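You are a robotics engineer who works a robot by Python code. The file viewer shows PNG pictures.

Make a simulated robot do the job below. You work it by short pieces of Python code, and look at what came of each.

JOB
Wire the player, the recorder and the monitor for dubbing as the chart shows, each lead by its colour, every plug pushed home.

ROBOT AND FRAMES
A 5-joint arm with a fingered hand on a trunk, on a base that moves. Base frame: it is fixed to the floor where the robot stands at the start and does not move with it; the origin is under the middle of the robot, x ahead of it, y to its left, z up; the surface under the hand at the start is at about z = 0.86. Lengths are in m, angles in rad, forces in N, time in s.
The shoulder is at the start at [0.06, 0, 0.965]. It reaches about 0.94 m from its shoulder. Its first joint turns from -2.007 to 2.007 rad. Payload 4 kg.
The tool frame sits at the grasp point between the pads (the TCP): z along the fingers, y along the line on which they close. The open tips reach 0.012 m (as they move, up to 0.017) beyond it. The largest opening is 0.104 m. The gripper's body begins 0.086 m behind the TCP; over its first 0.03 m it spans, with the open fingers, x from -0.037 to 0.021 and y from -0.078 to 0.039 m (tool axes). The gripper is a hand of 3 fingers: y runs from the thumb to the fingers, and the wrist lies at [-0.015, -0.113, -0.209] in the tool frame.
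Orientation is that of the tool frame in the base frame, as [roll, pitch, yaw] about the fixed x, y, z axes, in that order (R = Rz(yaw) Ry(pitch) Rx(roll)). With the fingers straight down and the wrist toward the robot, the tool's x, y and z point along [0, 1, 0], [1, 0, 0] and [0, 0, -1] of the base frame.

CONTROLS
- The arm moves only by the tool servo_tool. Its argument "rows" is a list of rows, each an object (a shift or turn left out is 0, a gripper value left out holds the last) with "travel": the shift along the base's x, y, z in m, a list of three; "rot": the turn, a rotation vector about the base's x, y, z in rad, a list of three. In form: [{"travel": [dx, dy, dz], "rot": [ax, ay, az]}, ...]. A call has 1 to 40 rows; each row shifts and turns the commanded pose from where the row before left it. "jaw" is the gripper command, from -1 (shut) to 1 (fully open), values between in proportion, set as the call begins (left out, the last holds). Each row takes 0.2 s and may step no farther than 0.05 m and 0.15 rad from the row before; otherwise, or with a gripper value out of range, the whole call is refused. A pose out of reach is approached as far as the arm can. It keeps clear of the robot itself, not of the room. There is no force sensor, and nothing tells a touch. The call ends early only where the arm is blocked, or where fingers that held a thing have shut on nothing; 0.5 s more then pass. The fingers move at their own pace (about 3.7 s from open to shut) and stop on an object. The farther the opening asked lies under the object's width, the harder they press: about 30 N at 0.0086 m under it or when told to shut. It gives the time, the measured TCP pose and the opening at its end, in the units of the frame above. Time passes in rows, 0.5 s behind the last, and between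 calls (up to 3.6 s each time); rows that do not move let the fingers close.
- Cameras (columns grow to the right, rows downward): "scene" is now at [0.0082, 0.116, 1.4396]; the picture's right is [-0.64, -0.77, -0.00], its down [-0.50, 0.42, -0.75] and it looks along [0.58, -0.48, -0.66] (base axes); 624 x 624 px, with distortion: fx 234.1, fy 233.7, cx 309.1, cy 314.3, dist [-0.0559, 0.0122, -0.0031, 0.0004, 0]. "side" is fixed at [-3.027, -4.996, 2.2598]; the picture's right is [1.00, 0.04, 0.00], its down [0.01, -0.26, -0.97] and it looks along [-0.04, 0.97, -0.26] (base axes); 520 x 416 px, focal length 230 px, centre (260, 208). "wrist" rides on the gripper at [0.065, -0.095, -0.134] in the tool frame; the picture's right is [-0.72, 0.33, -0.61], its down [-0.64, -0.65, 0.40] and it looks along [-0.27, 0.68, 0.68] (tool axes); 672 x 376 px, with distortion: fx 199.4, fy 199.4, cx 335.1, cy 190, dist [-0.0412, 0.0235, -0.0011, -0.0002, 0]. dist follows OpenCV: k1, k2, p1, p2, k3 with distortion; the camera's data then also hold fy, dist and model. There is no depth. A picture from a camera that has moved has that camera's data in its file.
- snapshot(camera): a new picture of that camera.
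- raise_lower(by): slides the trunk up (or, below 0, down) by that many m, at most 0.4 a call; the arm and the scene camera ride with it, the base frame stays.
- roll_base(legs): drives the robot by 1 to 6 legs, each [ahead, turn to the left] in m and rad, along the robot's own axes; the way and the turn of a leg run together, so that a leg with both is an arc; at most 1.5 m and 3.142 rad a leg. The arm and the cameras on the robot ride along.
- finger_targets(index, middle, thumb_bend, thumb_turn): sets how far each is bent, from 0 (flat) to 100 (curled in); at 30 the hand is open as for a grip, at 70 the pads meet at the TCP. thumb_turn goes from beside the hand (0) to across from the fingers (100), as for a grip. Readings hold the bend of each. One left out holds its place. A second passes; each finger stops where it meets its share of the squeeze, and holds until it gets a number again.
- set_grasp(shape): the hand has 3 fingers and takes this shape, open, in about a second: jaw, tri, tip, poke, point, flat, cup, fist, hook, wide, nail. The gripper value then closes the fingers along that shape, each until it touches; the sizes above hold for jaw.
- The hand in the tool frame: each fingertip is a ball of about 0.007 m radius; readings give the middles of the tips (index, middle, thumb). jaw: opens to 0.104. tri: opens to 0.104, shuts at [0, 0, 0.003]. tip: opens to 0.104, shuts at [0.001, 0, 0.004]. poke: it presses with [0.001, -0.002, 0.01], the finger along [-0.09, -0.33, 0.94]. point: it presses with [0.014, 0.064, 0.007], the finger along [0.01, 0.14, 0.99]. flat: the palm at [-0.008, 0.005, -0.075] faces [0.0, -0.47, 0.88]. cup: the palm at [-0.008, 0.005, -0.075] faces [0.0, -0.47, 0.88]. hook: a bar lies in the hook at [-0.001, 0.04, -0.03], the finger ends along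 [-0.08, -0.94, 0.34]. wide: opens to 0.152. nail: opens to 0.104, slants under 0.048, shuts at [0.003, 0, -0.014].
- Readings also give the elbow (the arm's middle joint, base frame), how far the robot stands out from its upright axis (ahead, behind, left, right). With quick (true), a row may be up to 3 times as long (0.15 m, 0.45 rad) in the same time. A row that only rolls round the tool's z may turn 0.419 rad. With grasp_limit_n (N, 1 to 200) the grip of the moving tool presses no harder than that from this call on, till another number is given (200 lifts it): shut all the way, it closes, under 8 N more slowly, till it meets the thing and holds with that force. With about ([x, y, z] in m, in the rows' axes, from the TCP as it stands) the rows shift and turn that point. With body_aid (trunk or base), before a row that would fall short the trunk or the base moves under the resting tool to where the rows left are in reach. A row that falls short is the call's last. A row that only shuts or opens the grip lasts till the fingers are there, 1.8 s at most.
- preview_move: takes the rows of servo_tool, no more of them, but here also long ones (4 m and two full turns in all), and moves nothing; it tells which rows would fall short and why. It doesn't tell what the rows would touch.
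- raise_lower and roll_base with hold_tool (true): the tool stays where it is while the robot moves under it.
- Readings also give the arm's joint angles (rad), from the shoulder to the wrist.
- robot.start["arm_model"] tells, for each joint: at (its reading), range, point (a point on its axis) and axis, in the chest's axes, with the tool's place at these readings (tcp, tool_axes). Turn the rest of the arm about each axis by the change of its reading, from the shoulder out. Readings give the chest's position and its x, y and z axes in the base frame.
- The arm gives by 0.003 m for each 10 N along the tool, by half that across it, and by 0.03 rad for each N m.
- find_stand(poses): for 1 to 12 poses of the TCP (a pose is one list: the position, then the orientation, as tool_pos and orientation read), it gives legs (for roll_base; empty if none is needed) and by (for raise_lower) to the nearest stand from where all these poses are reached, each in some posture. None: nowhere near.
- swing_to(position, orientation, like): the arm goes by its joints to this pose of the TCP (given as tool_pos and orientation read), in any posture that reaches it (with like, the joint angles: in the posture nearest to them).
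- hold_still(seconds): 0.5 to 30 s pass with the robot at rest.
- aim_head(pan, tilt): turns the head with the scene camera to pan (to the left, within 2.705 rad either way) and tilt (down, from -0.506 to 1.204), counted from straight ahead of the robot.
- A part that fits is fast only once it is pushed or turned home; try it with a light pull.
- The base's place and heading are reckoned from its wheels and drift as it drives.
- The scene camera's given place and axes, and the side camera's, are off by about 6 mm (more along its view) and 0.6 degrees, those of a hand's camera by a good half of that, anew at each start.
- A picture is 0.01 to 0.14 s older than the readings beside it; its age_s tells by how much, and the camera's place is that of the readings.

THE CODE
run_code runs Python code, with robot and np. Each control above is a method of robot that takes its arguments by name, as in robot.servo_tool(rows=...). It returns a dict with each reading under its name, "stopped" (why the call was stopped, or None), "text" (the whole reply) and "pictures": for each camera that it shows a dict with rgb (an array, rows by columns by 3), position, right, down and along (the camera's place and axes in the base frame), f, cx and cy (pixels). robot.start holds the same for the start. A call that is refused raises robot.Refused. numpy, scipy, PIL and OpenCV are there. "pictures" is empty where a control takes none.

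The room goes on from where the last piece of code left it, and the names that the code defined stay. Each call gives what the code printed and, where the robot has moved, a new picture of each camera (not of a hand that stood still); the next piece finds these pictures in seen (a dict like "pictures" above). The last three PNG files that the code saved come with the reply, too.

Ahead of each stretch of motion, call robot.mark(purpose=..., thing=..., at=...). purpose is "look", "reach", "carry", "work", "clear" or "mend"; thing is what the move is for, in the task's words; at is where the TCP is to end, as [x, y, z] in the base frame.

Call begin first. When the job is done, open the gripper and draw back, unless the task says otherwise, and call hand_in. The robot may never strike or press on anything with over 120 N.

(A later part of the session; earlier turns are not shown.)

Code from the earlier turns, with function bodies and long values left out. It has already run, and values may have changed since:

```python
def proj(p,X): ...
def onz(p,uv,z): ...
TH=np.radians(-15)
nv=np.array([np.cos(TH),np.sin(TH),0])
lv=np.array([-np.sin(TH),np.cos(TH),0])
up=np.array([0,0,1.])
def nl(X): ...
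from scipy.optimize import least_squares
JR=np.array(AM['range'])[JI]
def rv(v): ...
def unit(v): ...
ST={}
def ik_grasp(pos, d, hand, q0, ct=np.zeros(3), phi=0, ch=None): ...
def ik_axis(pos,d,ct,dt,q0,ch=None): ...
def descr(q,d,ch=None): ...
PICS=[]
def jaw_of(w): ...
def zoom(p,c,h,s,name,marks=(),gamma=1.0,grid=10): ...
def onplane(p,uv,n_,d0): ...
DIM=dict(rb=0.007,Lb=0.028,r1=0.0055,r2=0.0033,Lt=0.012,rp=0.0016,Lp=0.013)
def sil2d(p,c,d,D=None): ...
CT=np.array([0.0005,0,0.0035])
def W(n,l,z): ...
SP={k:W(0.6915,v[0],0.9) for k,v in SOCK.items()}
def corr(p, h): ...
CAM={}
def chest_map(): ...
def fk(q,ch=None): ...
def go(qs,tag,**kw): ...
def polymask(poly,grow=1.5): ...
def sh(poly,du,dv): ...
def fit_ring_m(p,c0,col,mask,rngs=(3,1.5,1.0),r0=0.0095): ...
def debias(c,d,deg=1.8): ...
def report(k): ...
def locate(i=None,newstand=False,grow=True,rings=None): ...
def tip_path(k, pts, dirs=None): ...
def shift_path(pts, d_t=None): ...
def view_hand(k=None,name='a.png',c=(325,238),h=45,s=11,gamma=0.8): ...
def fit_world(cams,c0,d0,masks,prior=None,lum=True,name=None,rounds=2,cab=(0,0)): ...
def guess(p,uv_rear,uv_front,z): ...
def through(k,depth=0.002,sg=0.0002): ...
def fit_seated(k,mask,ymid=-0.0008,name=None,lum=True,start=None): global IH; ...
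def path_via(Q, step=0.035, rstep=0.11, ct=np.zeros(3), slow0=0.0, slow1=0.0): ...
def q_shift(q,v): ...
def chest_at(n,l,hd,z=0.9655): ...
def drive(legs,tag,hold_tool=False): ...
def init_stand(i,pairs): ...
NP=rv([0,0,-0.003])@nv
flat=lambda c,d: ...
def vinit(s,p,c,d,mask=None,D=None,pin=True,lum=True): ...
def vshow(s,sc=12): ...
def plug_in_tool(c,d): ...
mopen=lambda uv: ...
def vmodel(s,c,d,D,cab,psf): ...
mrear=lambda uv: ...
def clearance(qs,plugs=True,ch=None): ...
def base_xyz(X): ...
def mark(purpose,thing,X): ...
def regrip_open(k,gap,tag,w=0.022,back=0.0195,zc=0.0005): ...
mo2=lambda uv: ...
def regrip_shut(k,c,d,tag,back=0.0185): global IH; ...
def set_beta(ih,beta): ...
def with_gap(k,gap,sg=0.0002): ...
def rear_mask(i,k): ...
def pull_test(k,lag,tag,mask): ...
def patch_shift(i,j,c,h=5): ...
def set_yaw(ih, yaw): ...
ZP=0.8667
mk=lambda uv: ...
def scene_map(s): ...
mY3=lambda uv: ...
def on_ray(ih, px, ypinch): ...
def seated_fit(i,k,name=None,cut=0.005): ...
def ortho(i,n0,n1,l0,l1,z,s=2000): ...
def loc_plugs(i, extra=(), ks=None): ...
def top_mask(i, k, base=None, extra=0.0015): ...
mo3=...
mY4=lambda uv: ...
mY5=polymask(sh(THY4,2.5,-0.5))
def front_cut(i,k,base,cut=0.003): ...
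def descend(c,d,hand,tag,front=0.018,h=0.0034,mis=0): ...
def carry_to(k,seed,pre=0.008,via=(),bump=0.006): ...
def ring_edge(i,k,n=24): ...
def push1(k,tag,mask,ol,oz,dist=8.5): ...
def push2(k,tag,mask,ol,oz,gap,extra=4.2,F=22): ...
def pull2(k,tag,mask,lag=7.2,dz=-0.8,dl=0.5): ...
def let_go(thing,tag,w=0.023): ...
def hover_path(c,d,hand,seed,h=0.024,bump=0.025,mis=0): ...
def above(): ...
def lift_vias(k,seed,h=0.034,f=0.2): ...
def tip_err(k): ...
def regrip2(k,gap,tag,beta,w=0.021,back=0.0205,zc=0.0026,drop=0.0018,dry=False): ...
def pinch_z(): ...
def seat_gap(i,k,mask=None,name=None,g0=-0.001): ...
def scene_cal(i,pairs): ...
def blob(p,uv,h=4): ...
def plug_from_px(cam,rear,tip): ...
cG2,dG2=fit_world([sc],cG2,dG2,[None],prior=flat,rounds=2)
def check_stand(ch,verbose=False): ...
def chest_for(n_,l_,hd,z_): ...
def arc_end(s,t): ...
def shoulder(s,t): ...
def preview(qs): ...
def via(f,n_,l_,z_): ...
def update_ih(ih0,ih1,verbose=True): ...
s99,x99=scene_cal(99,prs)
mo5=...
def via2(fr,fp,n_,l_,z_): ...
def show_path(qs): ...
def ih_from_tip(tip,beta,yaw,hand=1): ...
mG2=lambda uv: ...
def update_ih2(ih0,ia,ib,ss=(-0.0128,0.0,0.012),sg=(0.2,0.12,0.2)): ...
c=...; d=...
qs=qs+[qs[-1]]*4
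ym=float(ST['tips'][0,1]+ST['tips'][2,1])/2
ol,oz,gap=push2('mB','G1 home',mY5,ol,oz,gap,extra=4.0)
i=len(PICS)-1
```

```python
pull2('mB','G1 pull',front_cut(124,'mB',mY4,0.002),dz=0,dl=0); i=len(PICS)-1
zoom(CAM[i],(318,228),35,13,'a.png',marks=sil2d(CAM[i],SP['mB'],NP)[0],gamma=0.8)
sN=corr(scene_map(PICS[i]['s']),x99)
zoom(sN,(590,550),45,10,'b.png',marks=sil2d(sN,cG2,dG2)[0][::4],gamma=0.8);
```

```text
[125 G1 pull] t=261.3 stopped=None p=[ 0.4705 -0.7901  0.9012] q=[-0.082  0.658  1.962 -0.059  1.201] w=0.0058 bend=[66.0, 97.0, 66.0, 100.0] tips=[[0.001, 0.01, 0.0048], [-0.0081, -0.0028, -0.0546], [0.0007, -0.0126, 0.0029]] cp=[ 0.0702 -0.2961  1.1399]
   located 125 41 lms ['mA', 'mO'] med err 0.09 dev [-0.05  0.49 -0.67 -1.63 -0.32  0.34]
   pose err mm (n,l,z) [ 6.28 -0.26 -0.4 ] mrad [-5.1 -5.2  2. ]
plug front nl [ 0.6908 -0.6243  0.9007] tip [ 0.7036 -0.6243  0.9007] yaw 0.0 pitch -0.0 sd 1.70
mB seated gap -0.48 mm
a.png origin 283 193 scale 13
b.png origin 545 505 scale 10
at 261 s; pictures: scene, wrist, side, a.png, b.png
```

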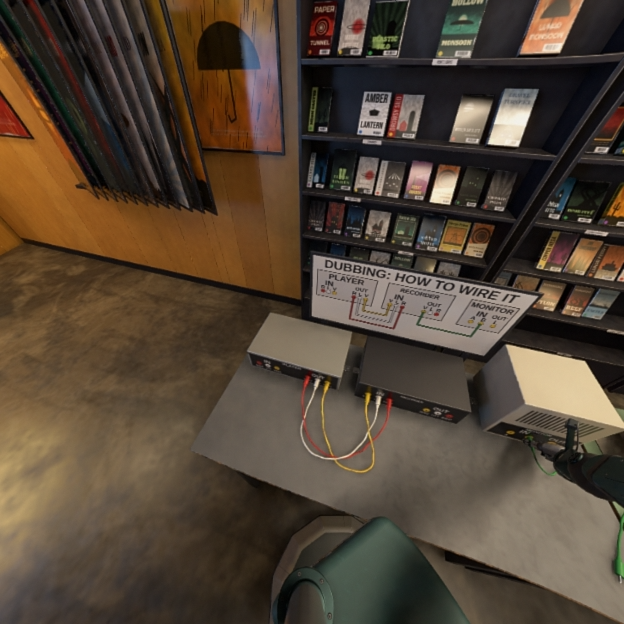

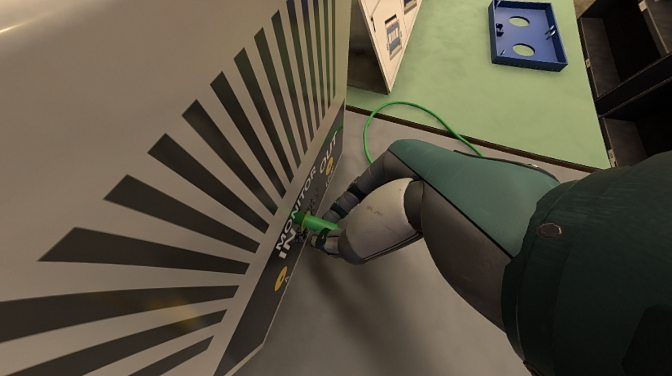

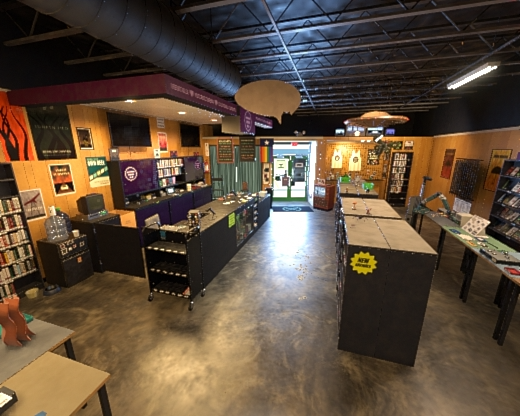

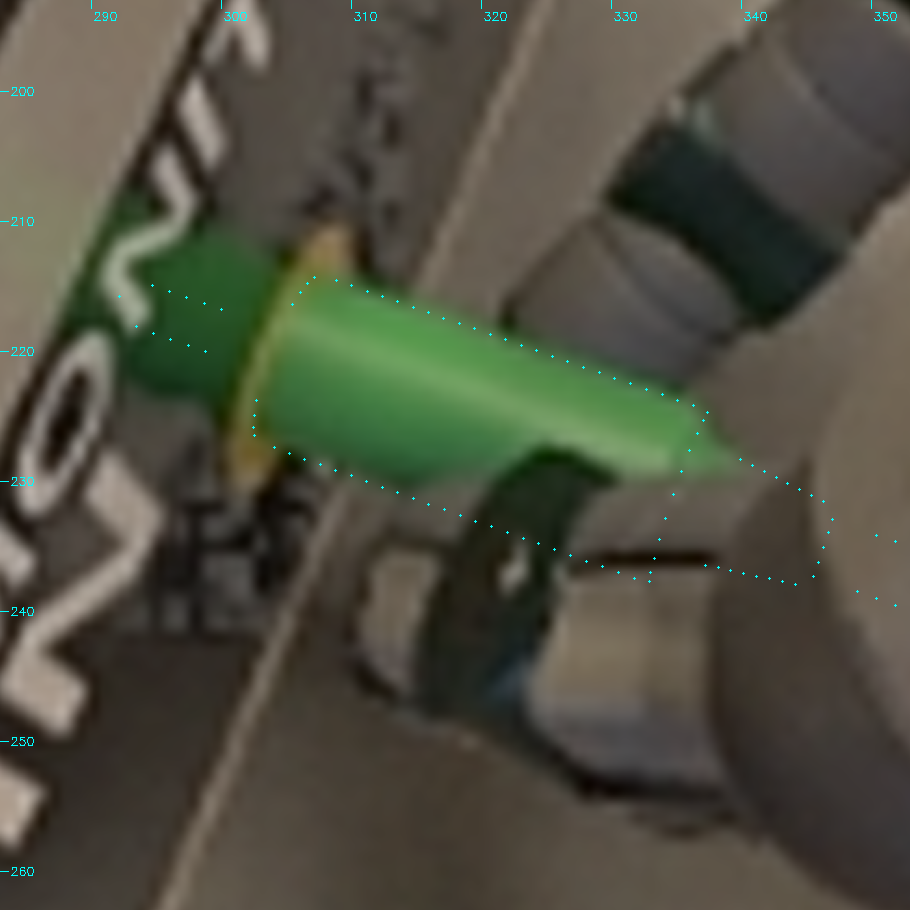

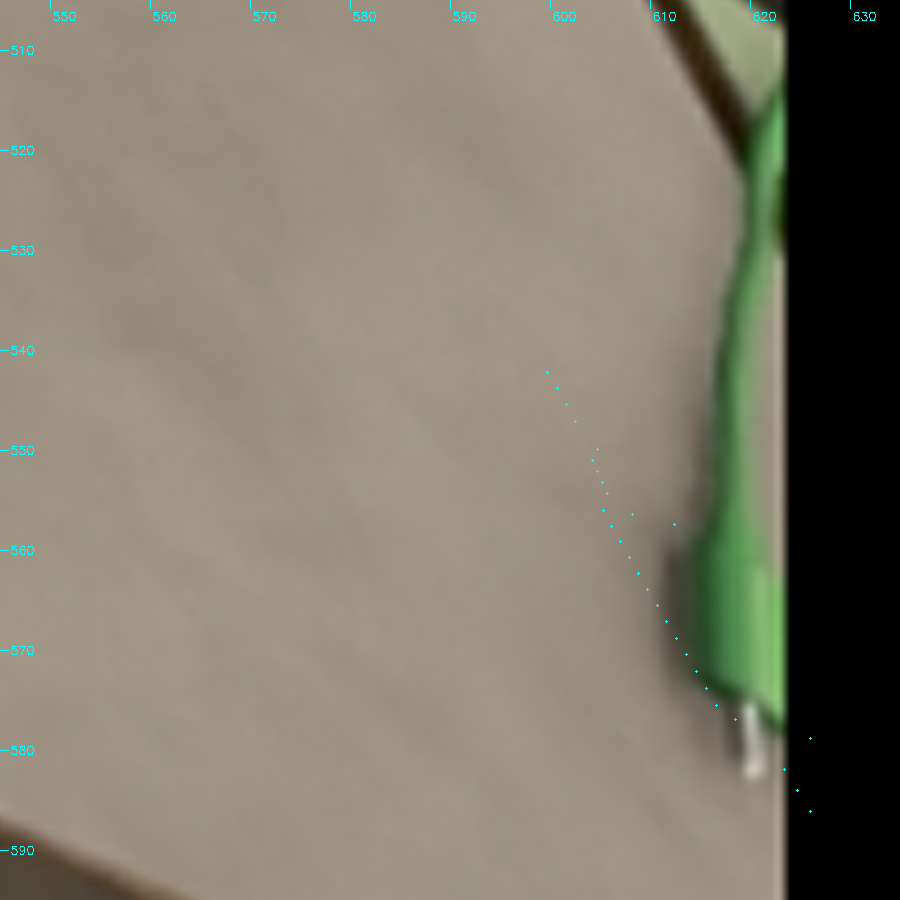

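```python
a_,b_=onz(sN,[(618.3,553),(620.3,583)],ZP); dG2=unit(b_-a_); cG2=b_-dG2*DIM['Lp']; print(nl(cG2),np.degrees(np.arctan2(dG2@lv,dG2@nv)),np.linalg.norm(b_-a_))
try:
    cG2,dG2=fit_world([sN],cG2,dG2,[lambda uv:uv[:,0]<622.5],prior=flat,rounds=3)
except Exception as e: print(e)
zoom(sN,(600,560),30,14,'b.png',marks=sil2d(sN,cG2,dG2)[0][::2],gamma=0.8)
print('cable',nl(onz(CAM[125],[(371,162),(366,130),(400,102),(440,120),(480,155)],0.863)),nl(onz(sN,[(622,518),(619,540),(548,472),(535,460)],0.863)))
pos=cG2-dG2*0.018; pos[2]=ZP+0.003
for mis in (0,4,8,12):
    dg=rv([0,0,np.radians(mis)])@dG2
    qg,e=ik_grasp(pos,dg,1,np.array([0.2,1.27,0.82,1.8,-2.7]),ct=CT); print('mis',mis,'%.0e'%e,descr(qg,dG2)); clearance([qg])
    p,R=fk(qg); ih=((cG2-p)@R,dG2@R); tt=ih[0]+ih[1]*DIM['Lp']
    q,e=ik_axis(SP['oV']+NP*0.006,NP,tt,ih[1],np.array([-0.6,0.47,2.0,0.6,1.7])); print('    ins %.0e'%e,descr(q,NP)); clearance([q])
```

```text
[[ 0.4454 -0.7395  0.8667]] 152.27035426544813 0.058544253299026155
plug front nl [ 0.4461 -0.7389  0.8667] tip [ 0.4349 -0.7329  0.8667] yaw 151.8 pitch 0.0 sd 1.80
b.png origin 570 530 scale 14
cable [[ 0.6526 -0.7279  0.863 ]
 [ 0.6722 -0.7748  0.863 ]
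 [ 0.6396 -0.8425  0.863 ]
 [ 0.5799 -0.8272  0.863 ]
 [ 0.5244 -0.785   0.863 ]] [[ 0.5629 -0.8136  0.863 ]
 [ 0.513  -0.7803  0.863 ]
 [ 0.6206 -0.6779  0.863 ]
 [ 0.6443 -0.6523  0.863 ]]
mis 0 5e-02 q=[ 0.263  1.463  0.553  2.007 -1.928] beta=44.3 phi=9.7 cam=[ 0.4535 -0.8248  1.0245]
clear mm: {'card': (58, 'wrist', 0), 'table': (8, 'i1', 0)} rows 0
    ins 3e-09 q=[-0.648  0.572  2.331 -0.504  1.811] beta=44.3 phi=34.8 cam=[ 0.6368 -0.3356  1.0742]
clear mm: {'rec': (-8, 't0', 0), 'table': (37, 'i1', 0)} rows 0
mis 4 4e-02 q=[ 0.251  1.46   0.554  2.007 -1.973] beta=42.5 phi=8.3 cam=[ 0.4579 -0.825   1.024 ]
clear mm: {'card': (51, 'wrist', 0), 'table': (9, 'i1', 0)} rows 0
    ins 4e-09 q=[-0.637  0.572  2.342 -0.52   1.736] beta=42.5 phi=32.0 cam=[ 0.6328 -0.3335  1.073 ]
clear mm: {'rec': (-8, 't0', 0), 'table': (36, 'i1', 0)} rows 0
mis 8 4e-02 q=[ 0.241  1.458  0.552  2.007 -2.022] beta=40.5 phi=6.9 cam=[ 0.4623 -0.8258  1.0236]
clear mm: {'card': (45, 'wrist', 0), 'table': (10, 'i1', 0)} rows 0
    ins 5e-09 q=[-0.628  0.568  2.353 -0.531  1.659] beta=40.5 phi=29.2 cam=[ 0.6286 -0.3308  1.072 ]
clear mm: {'rec': (-8, 't0', 0), 'table': (36, 'i1', 0)} rows 0
mis 12 3e-02 q=[ 0.231  1.456  0.547  2.007 -2.074] beta=38.3 phi=5.5 cam=[ 0.4665 -0.8272  1.0232]
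clear mm: {'card': (39, 'wrist', 0), 'table': (11, 'i1', 0)} rows 0
    ins 7e-09 q=[-0.619  0.563  2.364 -0.537  1.58 ] beta=38.3 phi=26.4 cam=[ 0.6243 -0.3277  1.0713]
clear mm: {'rec': (-8, 'i0', 0), 'table': (36, 'i1', 0)} rows 0
at 261 s; pictures: b.png
```

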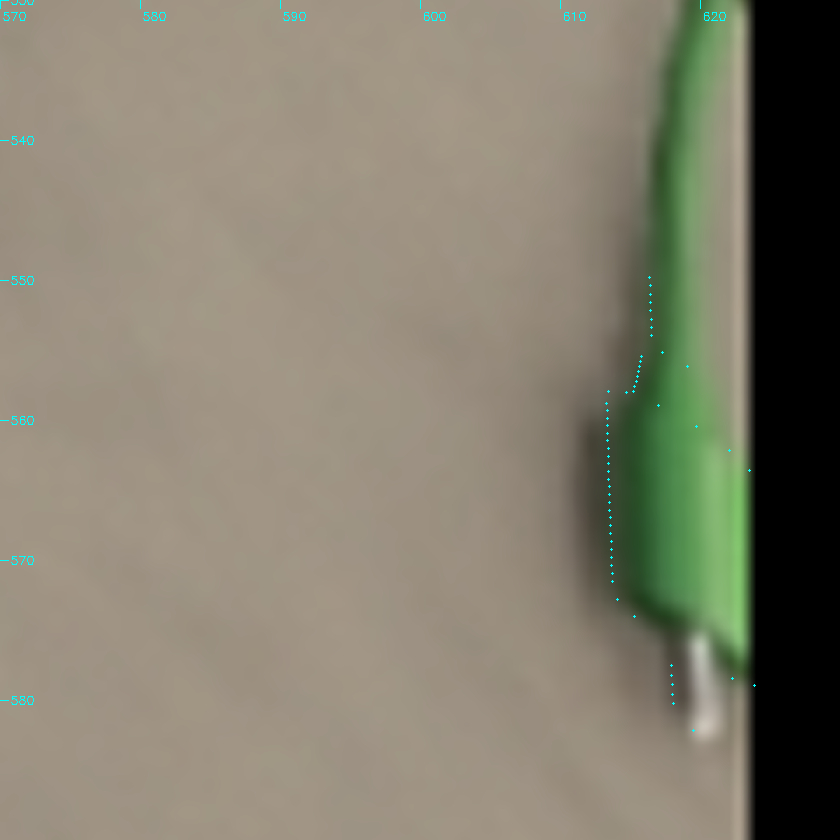

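```python
zoom(CAM[125],(480,140),(80,40),7,'a.png',gamma=0.8)
print('gap',nl(onz(CAM[125],[(520,150.5),(519,156),(580,163),(579,168)],0.8607)))
def best_pinch(pos,d,ch=None,q6max=1.96,wmis=0.5,seed=[0.2,1.3,0.8,1.8,-2.4]):
    def ang(q):
        p,R=fk(q,ch); return p+R@CT,np.degrees(np.arcsin(-R[2,1])),np.degrees(np.arcsin(R[:,1]@d)),np.degrees(np.arcsin(R[:,2]@d))
    def f(q): p,phi,mis,b=ang(q); return np.r_[(p-pos)*1e5,phi,wmis*mis,0.3*max(b-33,0)]
    lo=JR[:,0].copy(); hi=JR[:,1].copy(); hi[3]=q6max; lo[2]=0.4
    s=least_squares(f,seed,bounds=(lo,hi)); p,phi,mis,b=ang(s.x); return s.x,'err %.1f phi %.1f mis %.1f beta %.1f q %s'%(np.linalg.norm(p-pos)*1e3,phi,mis,b,np.round(s.x,2))
c_,R_=chest_map(); cn,cl,cz=nl(c_)[0]; hd0=np.degrees(np.arctan2(R_[1,0],R_[0,0])-TH)
for fw in (0,0.05,0.08):
  for dz in (0,0.08):
    ch=chest_at(cn+fw*np.cos(np.radians(hd0)),cl+fw*np.sin(np.radians(hd0)),hd0,cz+dz)
    for dl,turn in ((0,0),(0.02,10),(0.03,15),(0.04,20)):
        d=rv([0,0,np.radians(turn)])@dG2; p_=pos+rv([0,0,np.radians(90+turn/2)])@dG2*dl
        print('fw',fw,'dz',dz,'push',dl,np.round(nl(p_)[0][:2],3),best_pinch(p_,d,ch)[1])
```

```text
a.png origin 400 100 scale 7
gap [[ 0.4739 -0.812   0.8607]
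 [ 0.4754 -0.8024  0.8607]
 [ 0.4066 -0.8149  0.8607]
 [ 0.4087 -0.8065  0.8607]]
fw 0 dz 0 push 0 [ 0.462 -0.747] err 0.0 phi 6.5 mis 21.7 beta 31.3 q [ 0.2   1.44  0.53  1.96 -2.15]
fw 0 dz 0 push 0.02 [ 0.454 -0.766] err 0.0 phi 4.8 mis 14.3 beta 29.5 q [ 0.24  1.45  0.49  1.96 -2.27]
fw 0 dz 0 push 0.03 [ 0.451 -0.776] err 0.0 phi 4.1 mis 11.1 beta 27.5 q [ 0.25  1.45  0.46  1.96 -2.34]
fw 0 dz 0 push 0.04 [ 0.449 -0.785] err 0.0 phi 3.4 mis 8.4 beta 24.9 q [ 0.27  1.46  0.44  1.96 -2.42]
fw 0 dz 0.08 push 0 [ 0.462 -0.747] err 0.0 phi 7.1 mis 23.2 beta 27.9 q [ 0.2   1.61  0.4   1.88 -2.2 ]
fw 0 dz 0.08 push 0.02 [ 0.454 -0.766] err 0.0 phi 5.6 mis 16.1 beta 25.8 q [ 0.24  1.6   0.4   1.86 -2.33]
fw 0 dz 0.08 push 0.03 [ 0.451 -0.776] err 0.0 phi 5.0 mis 13.2 beta 23.8 q [ 0.25  1.59  0.4   1.84 -2.4 ]
fw 0 dz 0.08 push 0.04 [ 0.449 -0.785] err 0.0 phi 4.6 mis 10.8 beta 21.1 q [ 0.27  1.59  0.4   1.83 -2.49]
fw 0.05 dz 0 push 0 [ 0.462 -0.747] err 0.0 phi 3.3 mis 17.5 beta 42.4 q [ 0.22  1.38  0.74  1.96 -2.05]
fw 0.05 dz 0 push 0.02 [ 0.454 -0.766] err 0.0 phi 1.6 mis 8.7 beta 40.6 q [ 0.26  1.39  0.7   1.96 -2.15]
fw 0.05 dz 0 push 0.03 [ 0.451 -0.776] err 0.0 phi 0.8 mis 4.7 beta 38.6 q [ 0.27  1.39  0.68  1.96 -2.2 ]
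fw 0.05 dz 0 push 0.04 [ 0.449 -0.785] err 0.0 phi 0.2 mis 1.3 beta 35.4 q [ 0.29  1.38  0.67  1.95 -2.27]
fw 0.05 dz 0.08 push 0 [ 0.462 -0.747] err 0.0 phi 3.4 mis 17.8 beta 41.6 q [ 0.22  1.62  0.49  1.96 -2.06]
fw 0.05 dz 0.08 push 0.02 [ 0.454 -0.766] err 0.0 phi 1.7 mis 9.1 beta 39.8 q [ 0.26  1.63  0.45  1.96 -2.16]
fw 0.05 dz 0.08 push 0.03 [ 0.451 -0.776] err 0.0 phi 1.0 mis 5.1 beta 37.6 q [ 0.27  1.63  0.43  1.96 -2.22]
fw 0.05 dz 0.08 push 0.04 [ 0.449 -0.785] err 0.0 phi 0.3 mis 1.6 beta 34.9 q [ 0.29  1.63  0.4   1.96 -2.28]
fw 0.08 dz 0 push 0 [ 0.462 -0.747] err 0.0 phi 1.8 mis 15.2 beta 48.4 q [ 0.24  1.35  0.86  1.95 -1.99]
fw 0.08 dz 0 push 0.02 [ 0.454 -0.766] err 0.0 phi 0.9 mis 7.1 beta 42.6 q [ 0.27  1.29  0.92  1.87 -2.13]
fw 0.08 dz 0 push 0.03 [ 0.451 -0.776] err 0.0 phi 0.5 mis 3.7 beta 38.9 q [ 0.29  1.27  0.94  1.83 -2.2 ]
fw 0.08 dz 0 push 0.04 [ 0.449 -0.785] err 0.0 phi 0.1 mis 0.9 beta 34.6 q [ 0.31  1.24  0.96  1.79 -2.29]
fw 0.08 dz 0.08 push 0 [ 0.462 -0.747] err 0.0 phi 1.8 mis 15.2 beta 48.4 q [ 0.24  1.59  0.62  1.96 -1.99]
fw 0.08 dz 0.08 push 0.02 [ 0.454 -0.766] err 0.0 phi 0.9 mis 7.1 beta 42.6 q [ 0.27  1.5   0.73  1.84 -2.13]
fw 0.08 dz 0.08 push 0.03 [ 0.451 -0.776] err 0.0 phi 0.5 mis 3.7 beta 38.9 q [ 0.29  1.47  0.77  1.8  -2.2 ]
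fw 0.08 dz 0.08 push 0.04 [ 0.449 -0.785] err 0.0 phi 0.1 mis 0.9 beta 34.6 q [ 0.31  1.44  0.81  1.75 -2.29]
at 261 s; pictures: a.png
```

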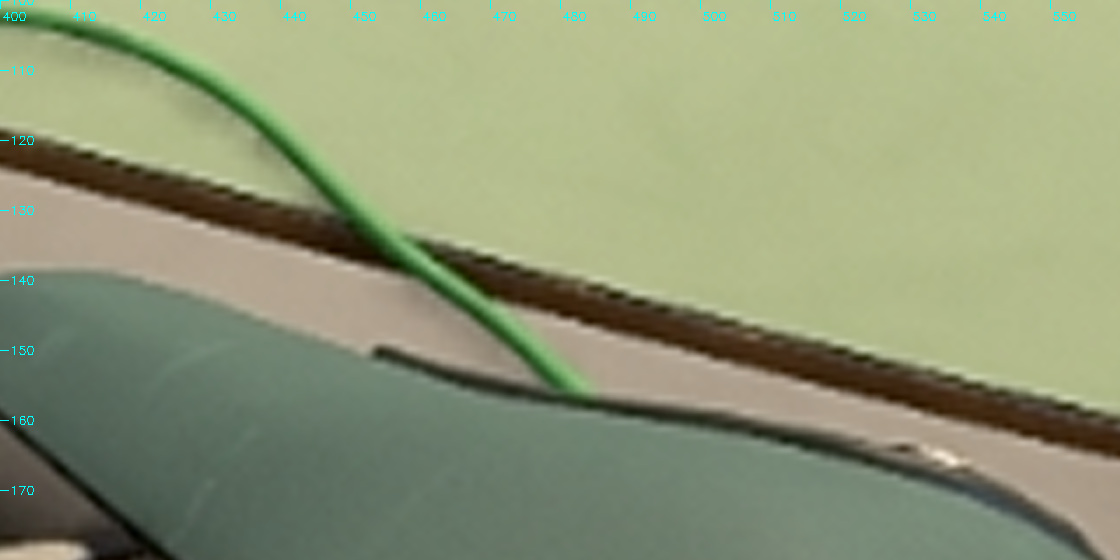

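```python
cam=CAM[113]
def ray_chest(uv):
    X=onplane(cam,np.array([uv],float),R_[:,0],c_@R_[:,0])[0]; o=(cam['position']-c_)@R_; x=(X-c_)@R_; return o,unit(x-o)
marks=[]
for x_,y_ in ((0,0),):
    marks+=list(proj(cam,[c_+R_@np.array([x_,y_,z]) for z in np.linspace(-1.0,0,40)]))
zoom(cam,(310,125),(125,125),4,'a.png',marks=marks,gamma=0.55)
for nm,uv in dict(L=(243,110),L2=(275,110),R2=(316,110),R=(334,110),plateL=(240,40),plateR=(400,55),plateMid=(330,55)).items():
    o,e=ray_chest(uv); print(nm,[(xx,np.round((o+e*(xx-o[0])/e[0])[1:],3).tolist()) for xx in (0.1,0,-0.1,-0.2)])
print('cam in chest',o)
```

```text
a.png origin 185 0 scale 4
L [(0.1, [-0.122, -0.296]), (0, [-0.129, -0.342]), (-0.1, [-0.136, -0.388]), (-0.2, [-0.143, -0.434])]
L2 [(0.1, [-0.057, -0.298]), (0, [-0.05, -0.344]), (-0.1, [-0.042, -0.391]), (-0.2, [-0.034, -0.437])]
R2 [(0.1, [0.035, -0.301]), (0, [0.064, -0.347]), (-0.1, [0.093, -0.394]), (-0.2, [0.121, -0.441])]
R [(0.1, [0.08, -0.302]), (0, [0.119, -0.348]), (-0.1, [0.158, -0.395]), (-0.2, [0.196, -0.442])]
plateL [(0.1, [-0.104, -0.176]), (0, [-0.107, -0.194]), (-0.1, [-0.111, -0.213]), (-0.2, [-0.114, -0.231])]
plateR [(0.1, [0.218, -0.179]), (0, [0.288, -0.199]), (-0.1, [0.359, -0.218]), (-0.2, [0.429, -0.237])]
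plateMid [(0.1, [0.057, -0.189]), (0, [0.091, -0.21]), (-0.1, [0.124, -0.231]), (-0.2, [0.158, -0.253])]
cam in chest [ 0.5383 -0.0907 -0.0956]
at 261 s; pictures: a.png
```

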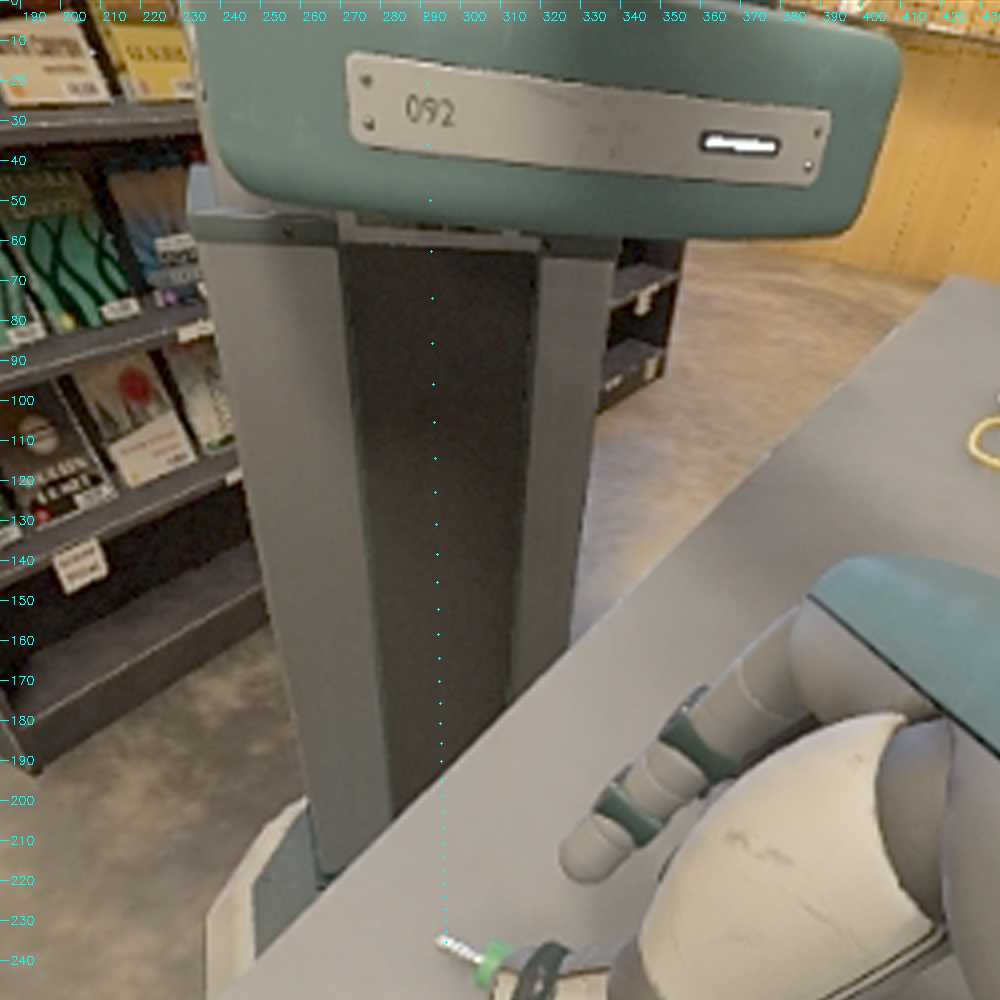

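```python
for fw,tn in ((0.05,0),(0.06,0),(0.07,0),(0.06,0.3),(0.07,0.3),(0.07,0.5)):
    n_,l_,h_=arc_end(fw,tn if tn else 1e-9); ch=chest_at(n_,l_,np.degrees(h_),cz); print('fw',fw,tn,'shoulder',np.round(shoulder(fw,tn+1e-9),3),'column n %.3f'%(n_+0.04*np.cos(h_)-0.125*np.sin(h_)))
    for dl,turn in ((0.02,10),(0.03,15),(0.03,22)):
        d=rv([0,0,np.radians(turn)])@dG2; p_=pos+rv([0,0,np.radians(90+turn/2)])@dG2*dl; print('    ',dl,turn,best_pinch(p_,d,ch)[1])
    for b in (33,40):
        ih=ih_from_tip(np.array([-0.0015+0.031*np.cos(np.radians(b)),-0.002,0.0065+0.031*np.sin(np.radians(b))]),b,3)
        q,e=ik_axis(SP['oV']-NP*0.02,NP,ih[0]+ih[1]*DIM['Lp'],ih[1],np.array([-0.7,0.5,2.3,-0.3,1.7]),ch); print('     ins %.0e'%e,descr(q,NP,ch))
```

```text
fw 0.05 0 shoulder [ 0.228 -0.336] column n 0.299
     0.02 10 err 0.0 phi 1.6 mis 8.7 beta 40.6 q [ 0.26  1.39  0.7   1.96 -2.15]
     0.03 15 err 0.0 phi 0.8 mis 4.7 beta 38.6 q [ 0.27  1.39  0.68  1.96 -2.2 ]
     0.03 22 err 0.0 phi 0.1 mis 0.8 beta 34.6 q [ 0.27  1.33  0.77  1.89 -2.29]
     ins 2e-07 q=[-0.665  0.395  2.531 -0.272  1.81 ] beta=33.0 phi=38.3 cam=[ 0.6141 -0.3569  1.0775]
     ins 5e-03 q=[-0.671  0.435  2.566 -0.429  1.905] beta=39.6 phi=40.3 cam=[ 0.6022 -0.3618  1.0726]
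fw 0.06 0 shoulder [ 0.236 -0.343] column n 0.306
     0.02 10 err 0.0 phi 1.0 mis 7.7 beta 42.7 q [ 0.26  1.38  0.74  1.96 -2.13]
     0.03 15 err 0.0 phi 0.5 mis 4.1 beta 39.4 q [ 0.28  1.35  0.76  1.93 -2.2 ]
     0.03 22 err 0.0 phi 0.1 mis 0.7 beta 34.3 q [ 0.28  1.28  0.87  1.84 -2.29]
     ins 9e-09 q=[-0.682  0.386  2.555 -0.287  1.828] beta=33.0 phi=38.8 cam=[ 0.6141 -0.3584  1.0773]
     ins 1e-02 q=[-0.688  0.433  2.566 -0.417  1.924] beta=39.1 phi=41.0 cam=[ 0.6097 -0.3638  1.0719]
fw 0.07 0 shoulder [ 0.243 -0.35 ] column n 0.313
     0.02 10 err 0.0 phi 0.9 mis 7.4 beta 42.8 q [ 0.27  1.33  0.83  1.92 -2.13]
     0.03 15 err 0.0 phi 0.5 mis 3.9 beta 39.1 q [ 0.29  1.31  0.86  1.88 -2.2 ]
     0.03 22 err 0.0 phi 0.1 mis 0.6 beta 34.1 q [ 0.29  1.24  0.95  1.8  -2.3 ]
     ins 3e-03 q=[-0.699  0.381  2.566 -0.286  1.847] beta=32.7 phi=39.3 cam=[ 0.6182 -0.3601  1.0769]
     ins 2e-02 q=[-0.706  0.432  2.566 -0.405  1.942] beta=38.6 phi=41.6 cam=[ 0.6172 -0.3657  1.0711]
fw 0.06 0.3 shoulder [ 0.251 -0.321] column n 0.287
     0.02 10 err 0.0 phi 1.1 mis 6.4 beta 39.6 q [ 0.61  1.39  0.69  1.96 -2.18]
     0.03 15 err 0.0 phi 0.4 mis 2.7 beta 37.2 q [ 0.63  1.39  0.67  1.96 -2.24]
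     0.03 22 err 0.0 phi 0.0 mis 0.0 beta 31.3 q [ 0.63  1.3   0.81  1.85 -2.35]
     ins 7e-03 q=[-0.319  0.373  2.566 -0.272  1.755] beta=32.2 phi=36.9 cam=[ 0.6245 -0.3534  1.0778]
     ins 2e-02 q=[-0.325  0.424  2.566 -0.391  1.846] beta=38.1 phi=38.8 cam=[ 0.6239 -0.3586  1.0724]
fw 0.07 0.3 shoulder [ 0.26  -0.327] column n 0.296
     0.02 10 err 0.0 phi 0.7 mis 5.5 beta 40.9 q [ 0.62  1.37  0.75  1.95 -2.16]
     0.03 15 err 0.0 phi 0.3 mis 2.3 beta 36.9 q [ 0.64  1.34  0.77  1.91 -2.24]
     0.03 22 err 0.0 phi -0.0 mis 0.0 beta 30.6 q [ 0.64  1.25  0.9   1.8  -2.37]
     ins 1e-02 q=[-0.332  0.369  2.566 -0.254  1.767] beta=31.6 phi=37.4 cam=[ 0.633  -0.3552  1.0775]
     ins 3e-02 q=[-0.339  0.42   2.566 -0.374  1.86 ] beta=37.5 phi=39.3 cam=[ 0.6325 -0.3605  1.0719]
fw 0.07 0.5 shoulder [ 0.267 -0.309] column n 0.278
     0.02 10 err 0.0 phi 0.9 mis 5.1 beta 38.4 q [ 0.85  1.39  0.68  1.96 -2.2 ]
     0.03 15 err 0.0 phi 0.2 mis 1.5 beta 35.7 q [ 0.87  1.39  0.65  1.96 -2.27]
     0.03 22 err 0.0 phi -0.0 mis 0.0 beta 28.5 q [ 0.87  1.28  0.83  1.82 -2.41]
     ins 2e-02 q=[-0.081  0.364  2.566 -0.244  1.709] beta=31.2 phi=36.0 cam=[ 0.6383 -0.3518  1.078 ]
     ins 3e-02 q=[-0.088  0.414  2.566 -0.364  1.799] beta=37.1 phi=37.6 cam=[ 0.6381 -0.3568  1.0726]
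at 261 s; pictures: none, as the robot has not moved
```

```python
r=let_go('green lead','G1 clear',w=0.026); i=len(PICS)-1; seat_gap(i,'mB',lambda uv:rear_mask(i,'mB')(uv)&mo5(uv),g0=0)
zoom(CAM[i],(300,228),40,11,'b.png',gamma=0.8)
def dirn(deg): return nv*np.cos(np.radians(deg))+lv*np.sin(np.radians(deg))
dH=dirn(183); pos=cG2-dG2*0.017; pos[2]=ZP+0.016
qh,e=ik_grasp(pos,dH,1,np.array([0.2,1.27,0.82,1.8,-2.5]),ct=CT); print(e,descr(qh,dH))
q0=ST['qc']; qa=qh
V=[via2(0.2,0.15,0.575,-0.64,0.945),via2(0.6,0.5,0.49,-0.69,0.94),via2(0.95,0.93,0.462,-0.74,0.905)]
qs=path_via([q0]+V+[qh],step=0.035,rstep=0.138,ct=CT,slow1=1.0); clearance(qs); print(np.array(qs).max(0)); pv=preview(qs)
if 'every row is in reach' in pv['text']:
    mark('reach','green lead',fk(qh)[0]-up*0.012)
    r=go(qs,'G2 hover',jaw=jaw_of(0.032)); i=len(PICS)-1
    zoom(CAM[i],(318,232),45,11,'a.png',marks=sil2d(CAM[i],cG2,dG2)[0],gamma=0.8)
```

```text
clear mm: {'mon': (10, 'i0', 0), 'table': (34, 'i1', 0), 'mB': (-4, 't0', 0)} rows 4
[126 G1 clear] t=263.8 stopped=None p=[ 0.4455 -0.7924  0.929 ] q=[-0.042  0.564  2.026 -0.03   1.199] w=0.0236 bend=[59.0, 93.0, 60.0, 100.0] tips=[[0.0001, 0.0201, 0.0045], [-0.0083, -0.0044, -0.0474], [-0.0001, -0.0208, 0.0028]] cp=[ 0.07   -0.2962  1.1399]
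   located 126 44 lms ['mA', 'mO'] med err 0.07 dev [ 0.54  1.68 -0.48 -0.33  1.53 -0.08]
   pose err mm (n,l,z) [-0.49 -0.23  0.07] mrad [-1.5  0.   1.2]
plug front nl [ 0.6907 -0.6243  0.9007] tip [ 0.7035 -0.6243  0.9007] yaw 0.0 pitch -0.0 sd 1.47
mB seated gap -0.32 mm
b.png origin 260 188 scale 11
5.1184134708393e-10 q=[ 0.209  1.344  0.667  1.923 -2.411] beta=28.4 phi=0.0 cam=[ 0.4748 -0.8414  1.0343]
clear mm: {'mon': (35, 't0', 0), 'card': (28, 'wrist', 29), 'table': (28, 'i1', 29), 'mB': (17, 't0', 0)} rows 29
[0.2086 1.3443 2.03   1.9229 1.2035]
every row is in reach
fingertips at the last pose, as now bent (base frame): [[0.242, -0.831, 0.882], [0.268, -0.862, 0.923], [0.233, -0.871, 0.884]]
[127 G2 hover] t=270.1 stopped=None p=[ 0.2388 -0.852   0.8866] q=[ 0.213  1.358  0.635  1.939 -2.412] w=0.0291 bend=[57.0, 93.0, 58.0, 100.0] tips=[[0.0001, 0.0225, 0.0053], [-0.009, -0.0023, -0.047], [0.0002, -0.0243, 0.0032]] cp=[ 0.0698 -0.296   1.1399]
   located 127 27 lms ['oV', 'oL', 'oR'] med err 0.62 dev [-0.31 -0.54  0.52 -1.58  1.87 -1.11]
   pose err mm (n,l,z) [ 0.86 -1.37  0.79] mrad [-1.7 -4.3 -2.4]
a.png origin 273 187 scale 11
at 270 s; pictures: scene, wrist, side, b.png, a.png
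```

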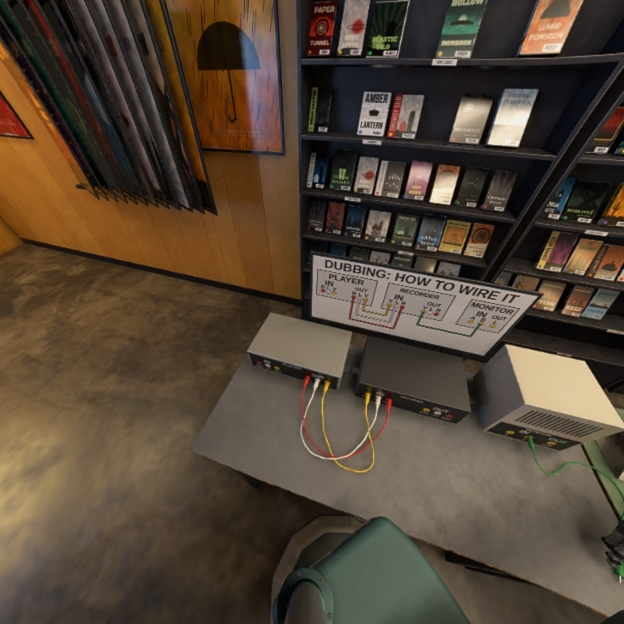

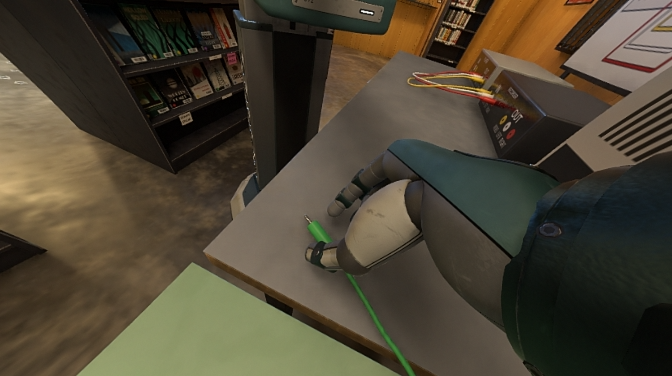

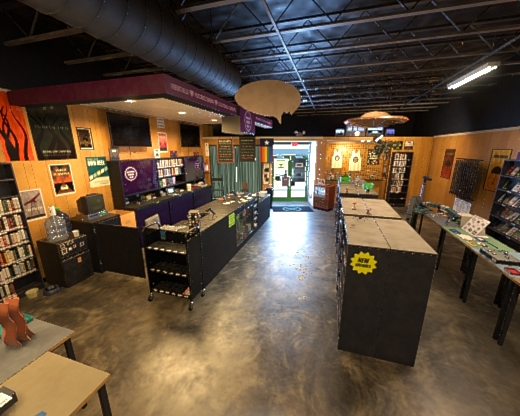

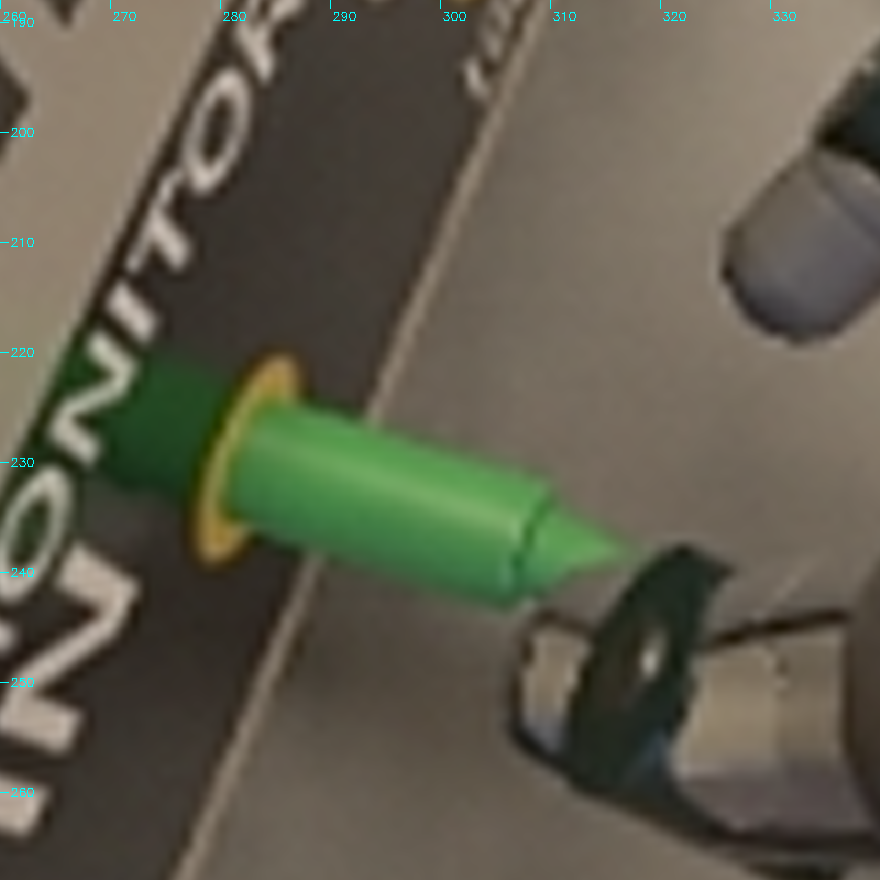

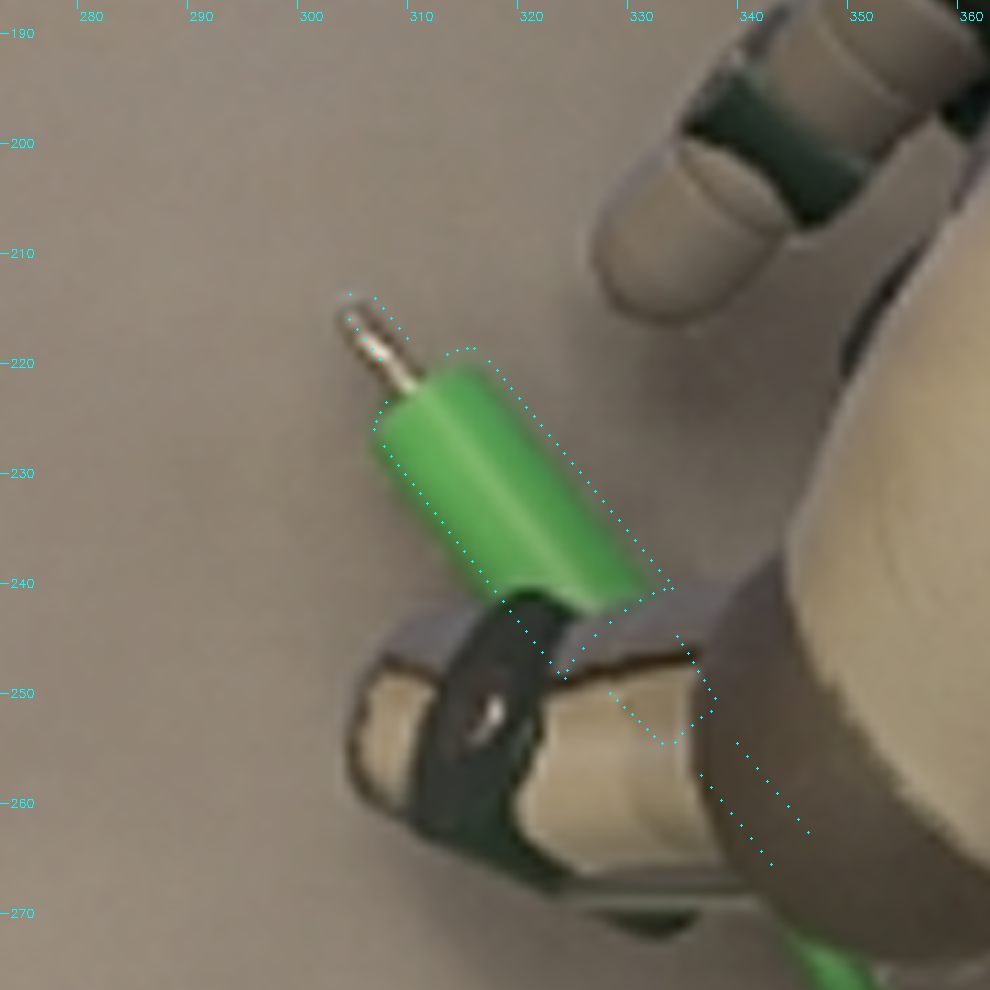

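```python
mo6=polymask([(304,260),(304.5,249),(308,243),(314,241.5),(321,240),(326,242.5),(336,241),(344,236),(350,220),(420,185),(420,285),(304,285)])
cG2,dG2=fit_world([CAM[127]],cG2-lv*0.001,dG2,[mo6],prior=flat,rounds=3)
print('table edge',nl(onz(CAM[127],[(205,250),(300,302),(385,349)],0.8607)))
ti=np.array([0.0001,0.0225,0.0045]); left=np.cross(up,dG2)
def q_index(X,deg,h,q):
    # the hand level, pointing along deg, the index tip over X
    d=dirn(deg); y=-np.cross(up,d); p=X-y*ti[1]; p[2]=ZP+h; q,e=ik_grasp(p,d,1,q,ct=CT); assert e<1e-4,e; return q
X0=cG2-dG2*0.0062+left*0.0165
qA=q_index(X0,183,0.0054,ST['qc']); qB=q_index(X0+dirn(252)*0.013,184.5,0.0052,qA); qC=q_index(X0+dirn(257)*0.026,186,0.0052,qB); print(descr(qC,dirn(186)))
qs=path_via([ST['qc'],qA,qB,qC],step=0.005,ct=CT); clearance(qs)
for q in qs:
    p,R=fk(q); a=p+R@ti-cG2; b=p+R@np.array([0,-0.0243,0.003])-cG2; print(np.round([a@dG2,a@left,a[2],b@dG2,b@left,b[2]],4)*1e3)
mark('work','green lead',fk(qC)[0])
r=go(qs,'G2 nudge'); i=len(PICS)-1; print(above())
zoom(CAM[i],(322,228),45,11,'a.png',gamma=0.8);
```

```text
plug front nl [ 0.4467 -0.7406  0.8667] tip [ 0.4354 -0.7345  0.8667] yaw 151.8 pitch 0.0 sd 1.62
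table edge [[ 0.3789 -0.8036  0.8607]
 [ 0.4691 -0.8043  0.8607]
 [ 0.5399 -0.8059  0.8607]]
Traceback (most recent call last):
  File "code167", line 9, in <module>
    qA=q_index(X0,183,0.0054,ST['qc']); qB=q_index(X0+dirn(252)*0.013,184.5,0.0052,qA); qC=q_index(X0+dirn(257)*0.026,186,0.0052,qB); print(descr(qC,dirn(186)))
                                           ~~~~~~~^^^^^^^^^^^^^^^^^^^^^^^^^^^^^^^^^^^^
  File "code167", line 7, in q_index
    d=dirn(deg); y=-np.cross(up,d); p=X-y*ti[1]; p[2]=ZP+h; q,e=ik_grasp(p,d,1,q,ct=CT); assert e<1e-4,e; return q
                                                                                                ^^^^^^
AssertionError: 0.00015807173168344712
at 270 s; pictures: none, as the robot has not moved
```

```python
for n_ in (0.44,0.45,0.462):
    for l_ in (-0.74,-0.75,-0.76,-0.77,-0.78):
        out=[]
        for deg in range(170,204,2):
            q,e=ik_grasp(W(n_,l_,ZP+0.005),dirn(deg),1,np.array([0.2,1.27,0.82,1.8,-2.5]),ct=CT)
            if e<1e-6 and q[3]<1.985 and q[2]>0.38:
                out.append((deg,round(np.degrees(np.arcsin(fk(q)[1][:,2]@dirn(deg))))))
        print(n_,l_,out[0],out[2],out[-1])
```

```text
0.44 -0.74 (176, 36) (180, 30) (202, 8)
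0.44 -0.75 (178, 32) (182, 27) (202, 7)
0.44 -0.76 (180, 28) (184, 24) (202, 7)
0.44 -0.77 (180, 28) (184, 23) (202, 6)
0.44 -0.78 (182, 25) (186, 20) (202, 6)
0.45 -0.74 (178, 34) (182, 29) (202, 8)
0.45 -0.75 (180, 30) (184, 25) (202, 8)
0.45 -0.76 (182, 27) (186, 22) (202, 7)
0.45 -0.77 (182, 26) (186, 22) (202, 7)
0.45 -0.78 (184, 23) (188, 19) (202, 6)
0.462 -0.74 (180, 33) (184, 27) (202, 9)
0.462 -0.75 (182, 29) (186, 24) (202, 9)
0.462 -0.76 (184, 26) (188, 21) (202, 8)
0.462 -0.77 (186, 23) (190, 19) (202, 8)
0.462 -0.78 (188, 20) (192, 16) (202, 7)
at 270 s; pictures: none, as the robot has not moved
```

```python
qA=q_index(X0,186,0.0054,ST['qc']); qB=q_index(X0+dirn(250)*0.013,187.5,0.0052,qA); qC=q_index(X0+dirn(256)*0.026,189,0.0052,qB); print(descr(qC,dirn(189)),nl(fk(qC)[0]))
qs=path_via([ST['qc'],qA,qB,qC],step=0.005,ct=CT); clearance(qs)
ok=True
for q in qs:
    p,R=fk(q); a=p+R@ti-cG2; b=p+R@np.array([0,-0.0243,0.003])-cG2; print(np.round([a@dG2,a@left,a[2],b@dG2,b@left,b[2]],4)*1e3,np.round(q[2:4],2))
    if a[2]>0.0065 and np.hypot(a@left,a[2])<0.0145: ok=False
pv=preview(qs)
if ok and 'every row is in reach' in pv['text']:
    mark('work','green lead',fk(qC)[0])
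    r=go(qs,'G2 nudge'); i=len(PICS)-1; print(above())
    zoom(CAM[i],(322,228),45,11,'a.png',gamma=0.8)
```

```text
q=[ 0.309  1.49   0.35   1.997 -2.691] beta=16.1 phi=0.0 cam=[ 0.4328 -0.9031  1.0219] [[ 0.4429 -0.8053  0.8751]]
clear mm: {'card': (29, 'wrist', 0), 'table': (18, 'i1', 9)} rows 13
[ -5.4 -19.6  15.7 -30.4  20.   17. ] [0.65 1.93]
[ -5.1 -15.   13.3 -30.3  24.5  14.6] [0.65 1.92]
[ -5.  -10.4  11.1 -30.3  28.9  12.4] [0.65 1.91]
[ -4.9  -5.7   9.1 -30.5  33.5  10.5] [0.64 1.91]
[ -5.   -1.    7.5 -30.9  38.    8.8] [0.63 1.9 ]
[ -5.2   3.7   6.1 -31.4  42.5   7.5] [0.62 1.9 ]
[ -5.5   8.4   5.1 -31.9  47.1   6.5] [0.61 1.9 ]
[ -5.9  13.2   4.5 -32.6  51.6   5.9] [0.59 1.9 ]
[ -6.4  18.    4.3 -33.4  56.2   5.7] [0.58 1.91]
[ -6.9  22.9   4.2 -34.3  60.9   5.6] [0.56 1.91]
[ -7.8  27.8   4.1 -35.5  65.5   5.5] [0.53 1.92]
[ -9.1  32.5   4.1 -37.2  69.9   5.5] [0.49 1.93]
[-10.7  37.1   4.1 -39.2  74.3   5.5] [0.44 1.96]
[-12.7  41.6   4.1 -41.6  78.5   5.5] [0.35 2.  ]
every row is in reach
fingertips at the last pose, as now bent (base frame): [[0.205, -0.877, 0.87], [0.225, -0.906, 0.918], [0.199, -0.924, 0.872]]
at 270 s; pictures: scene, wrist, side
```

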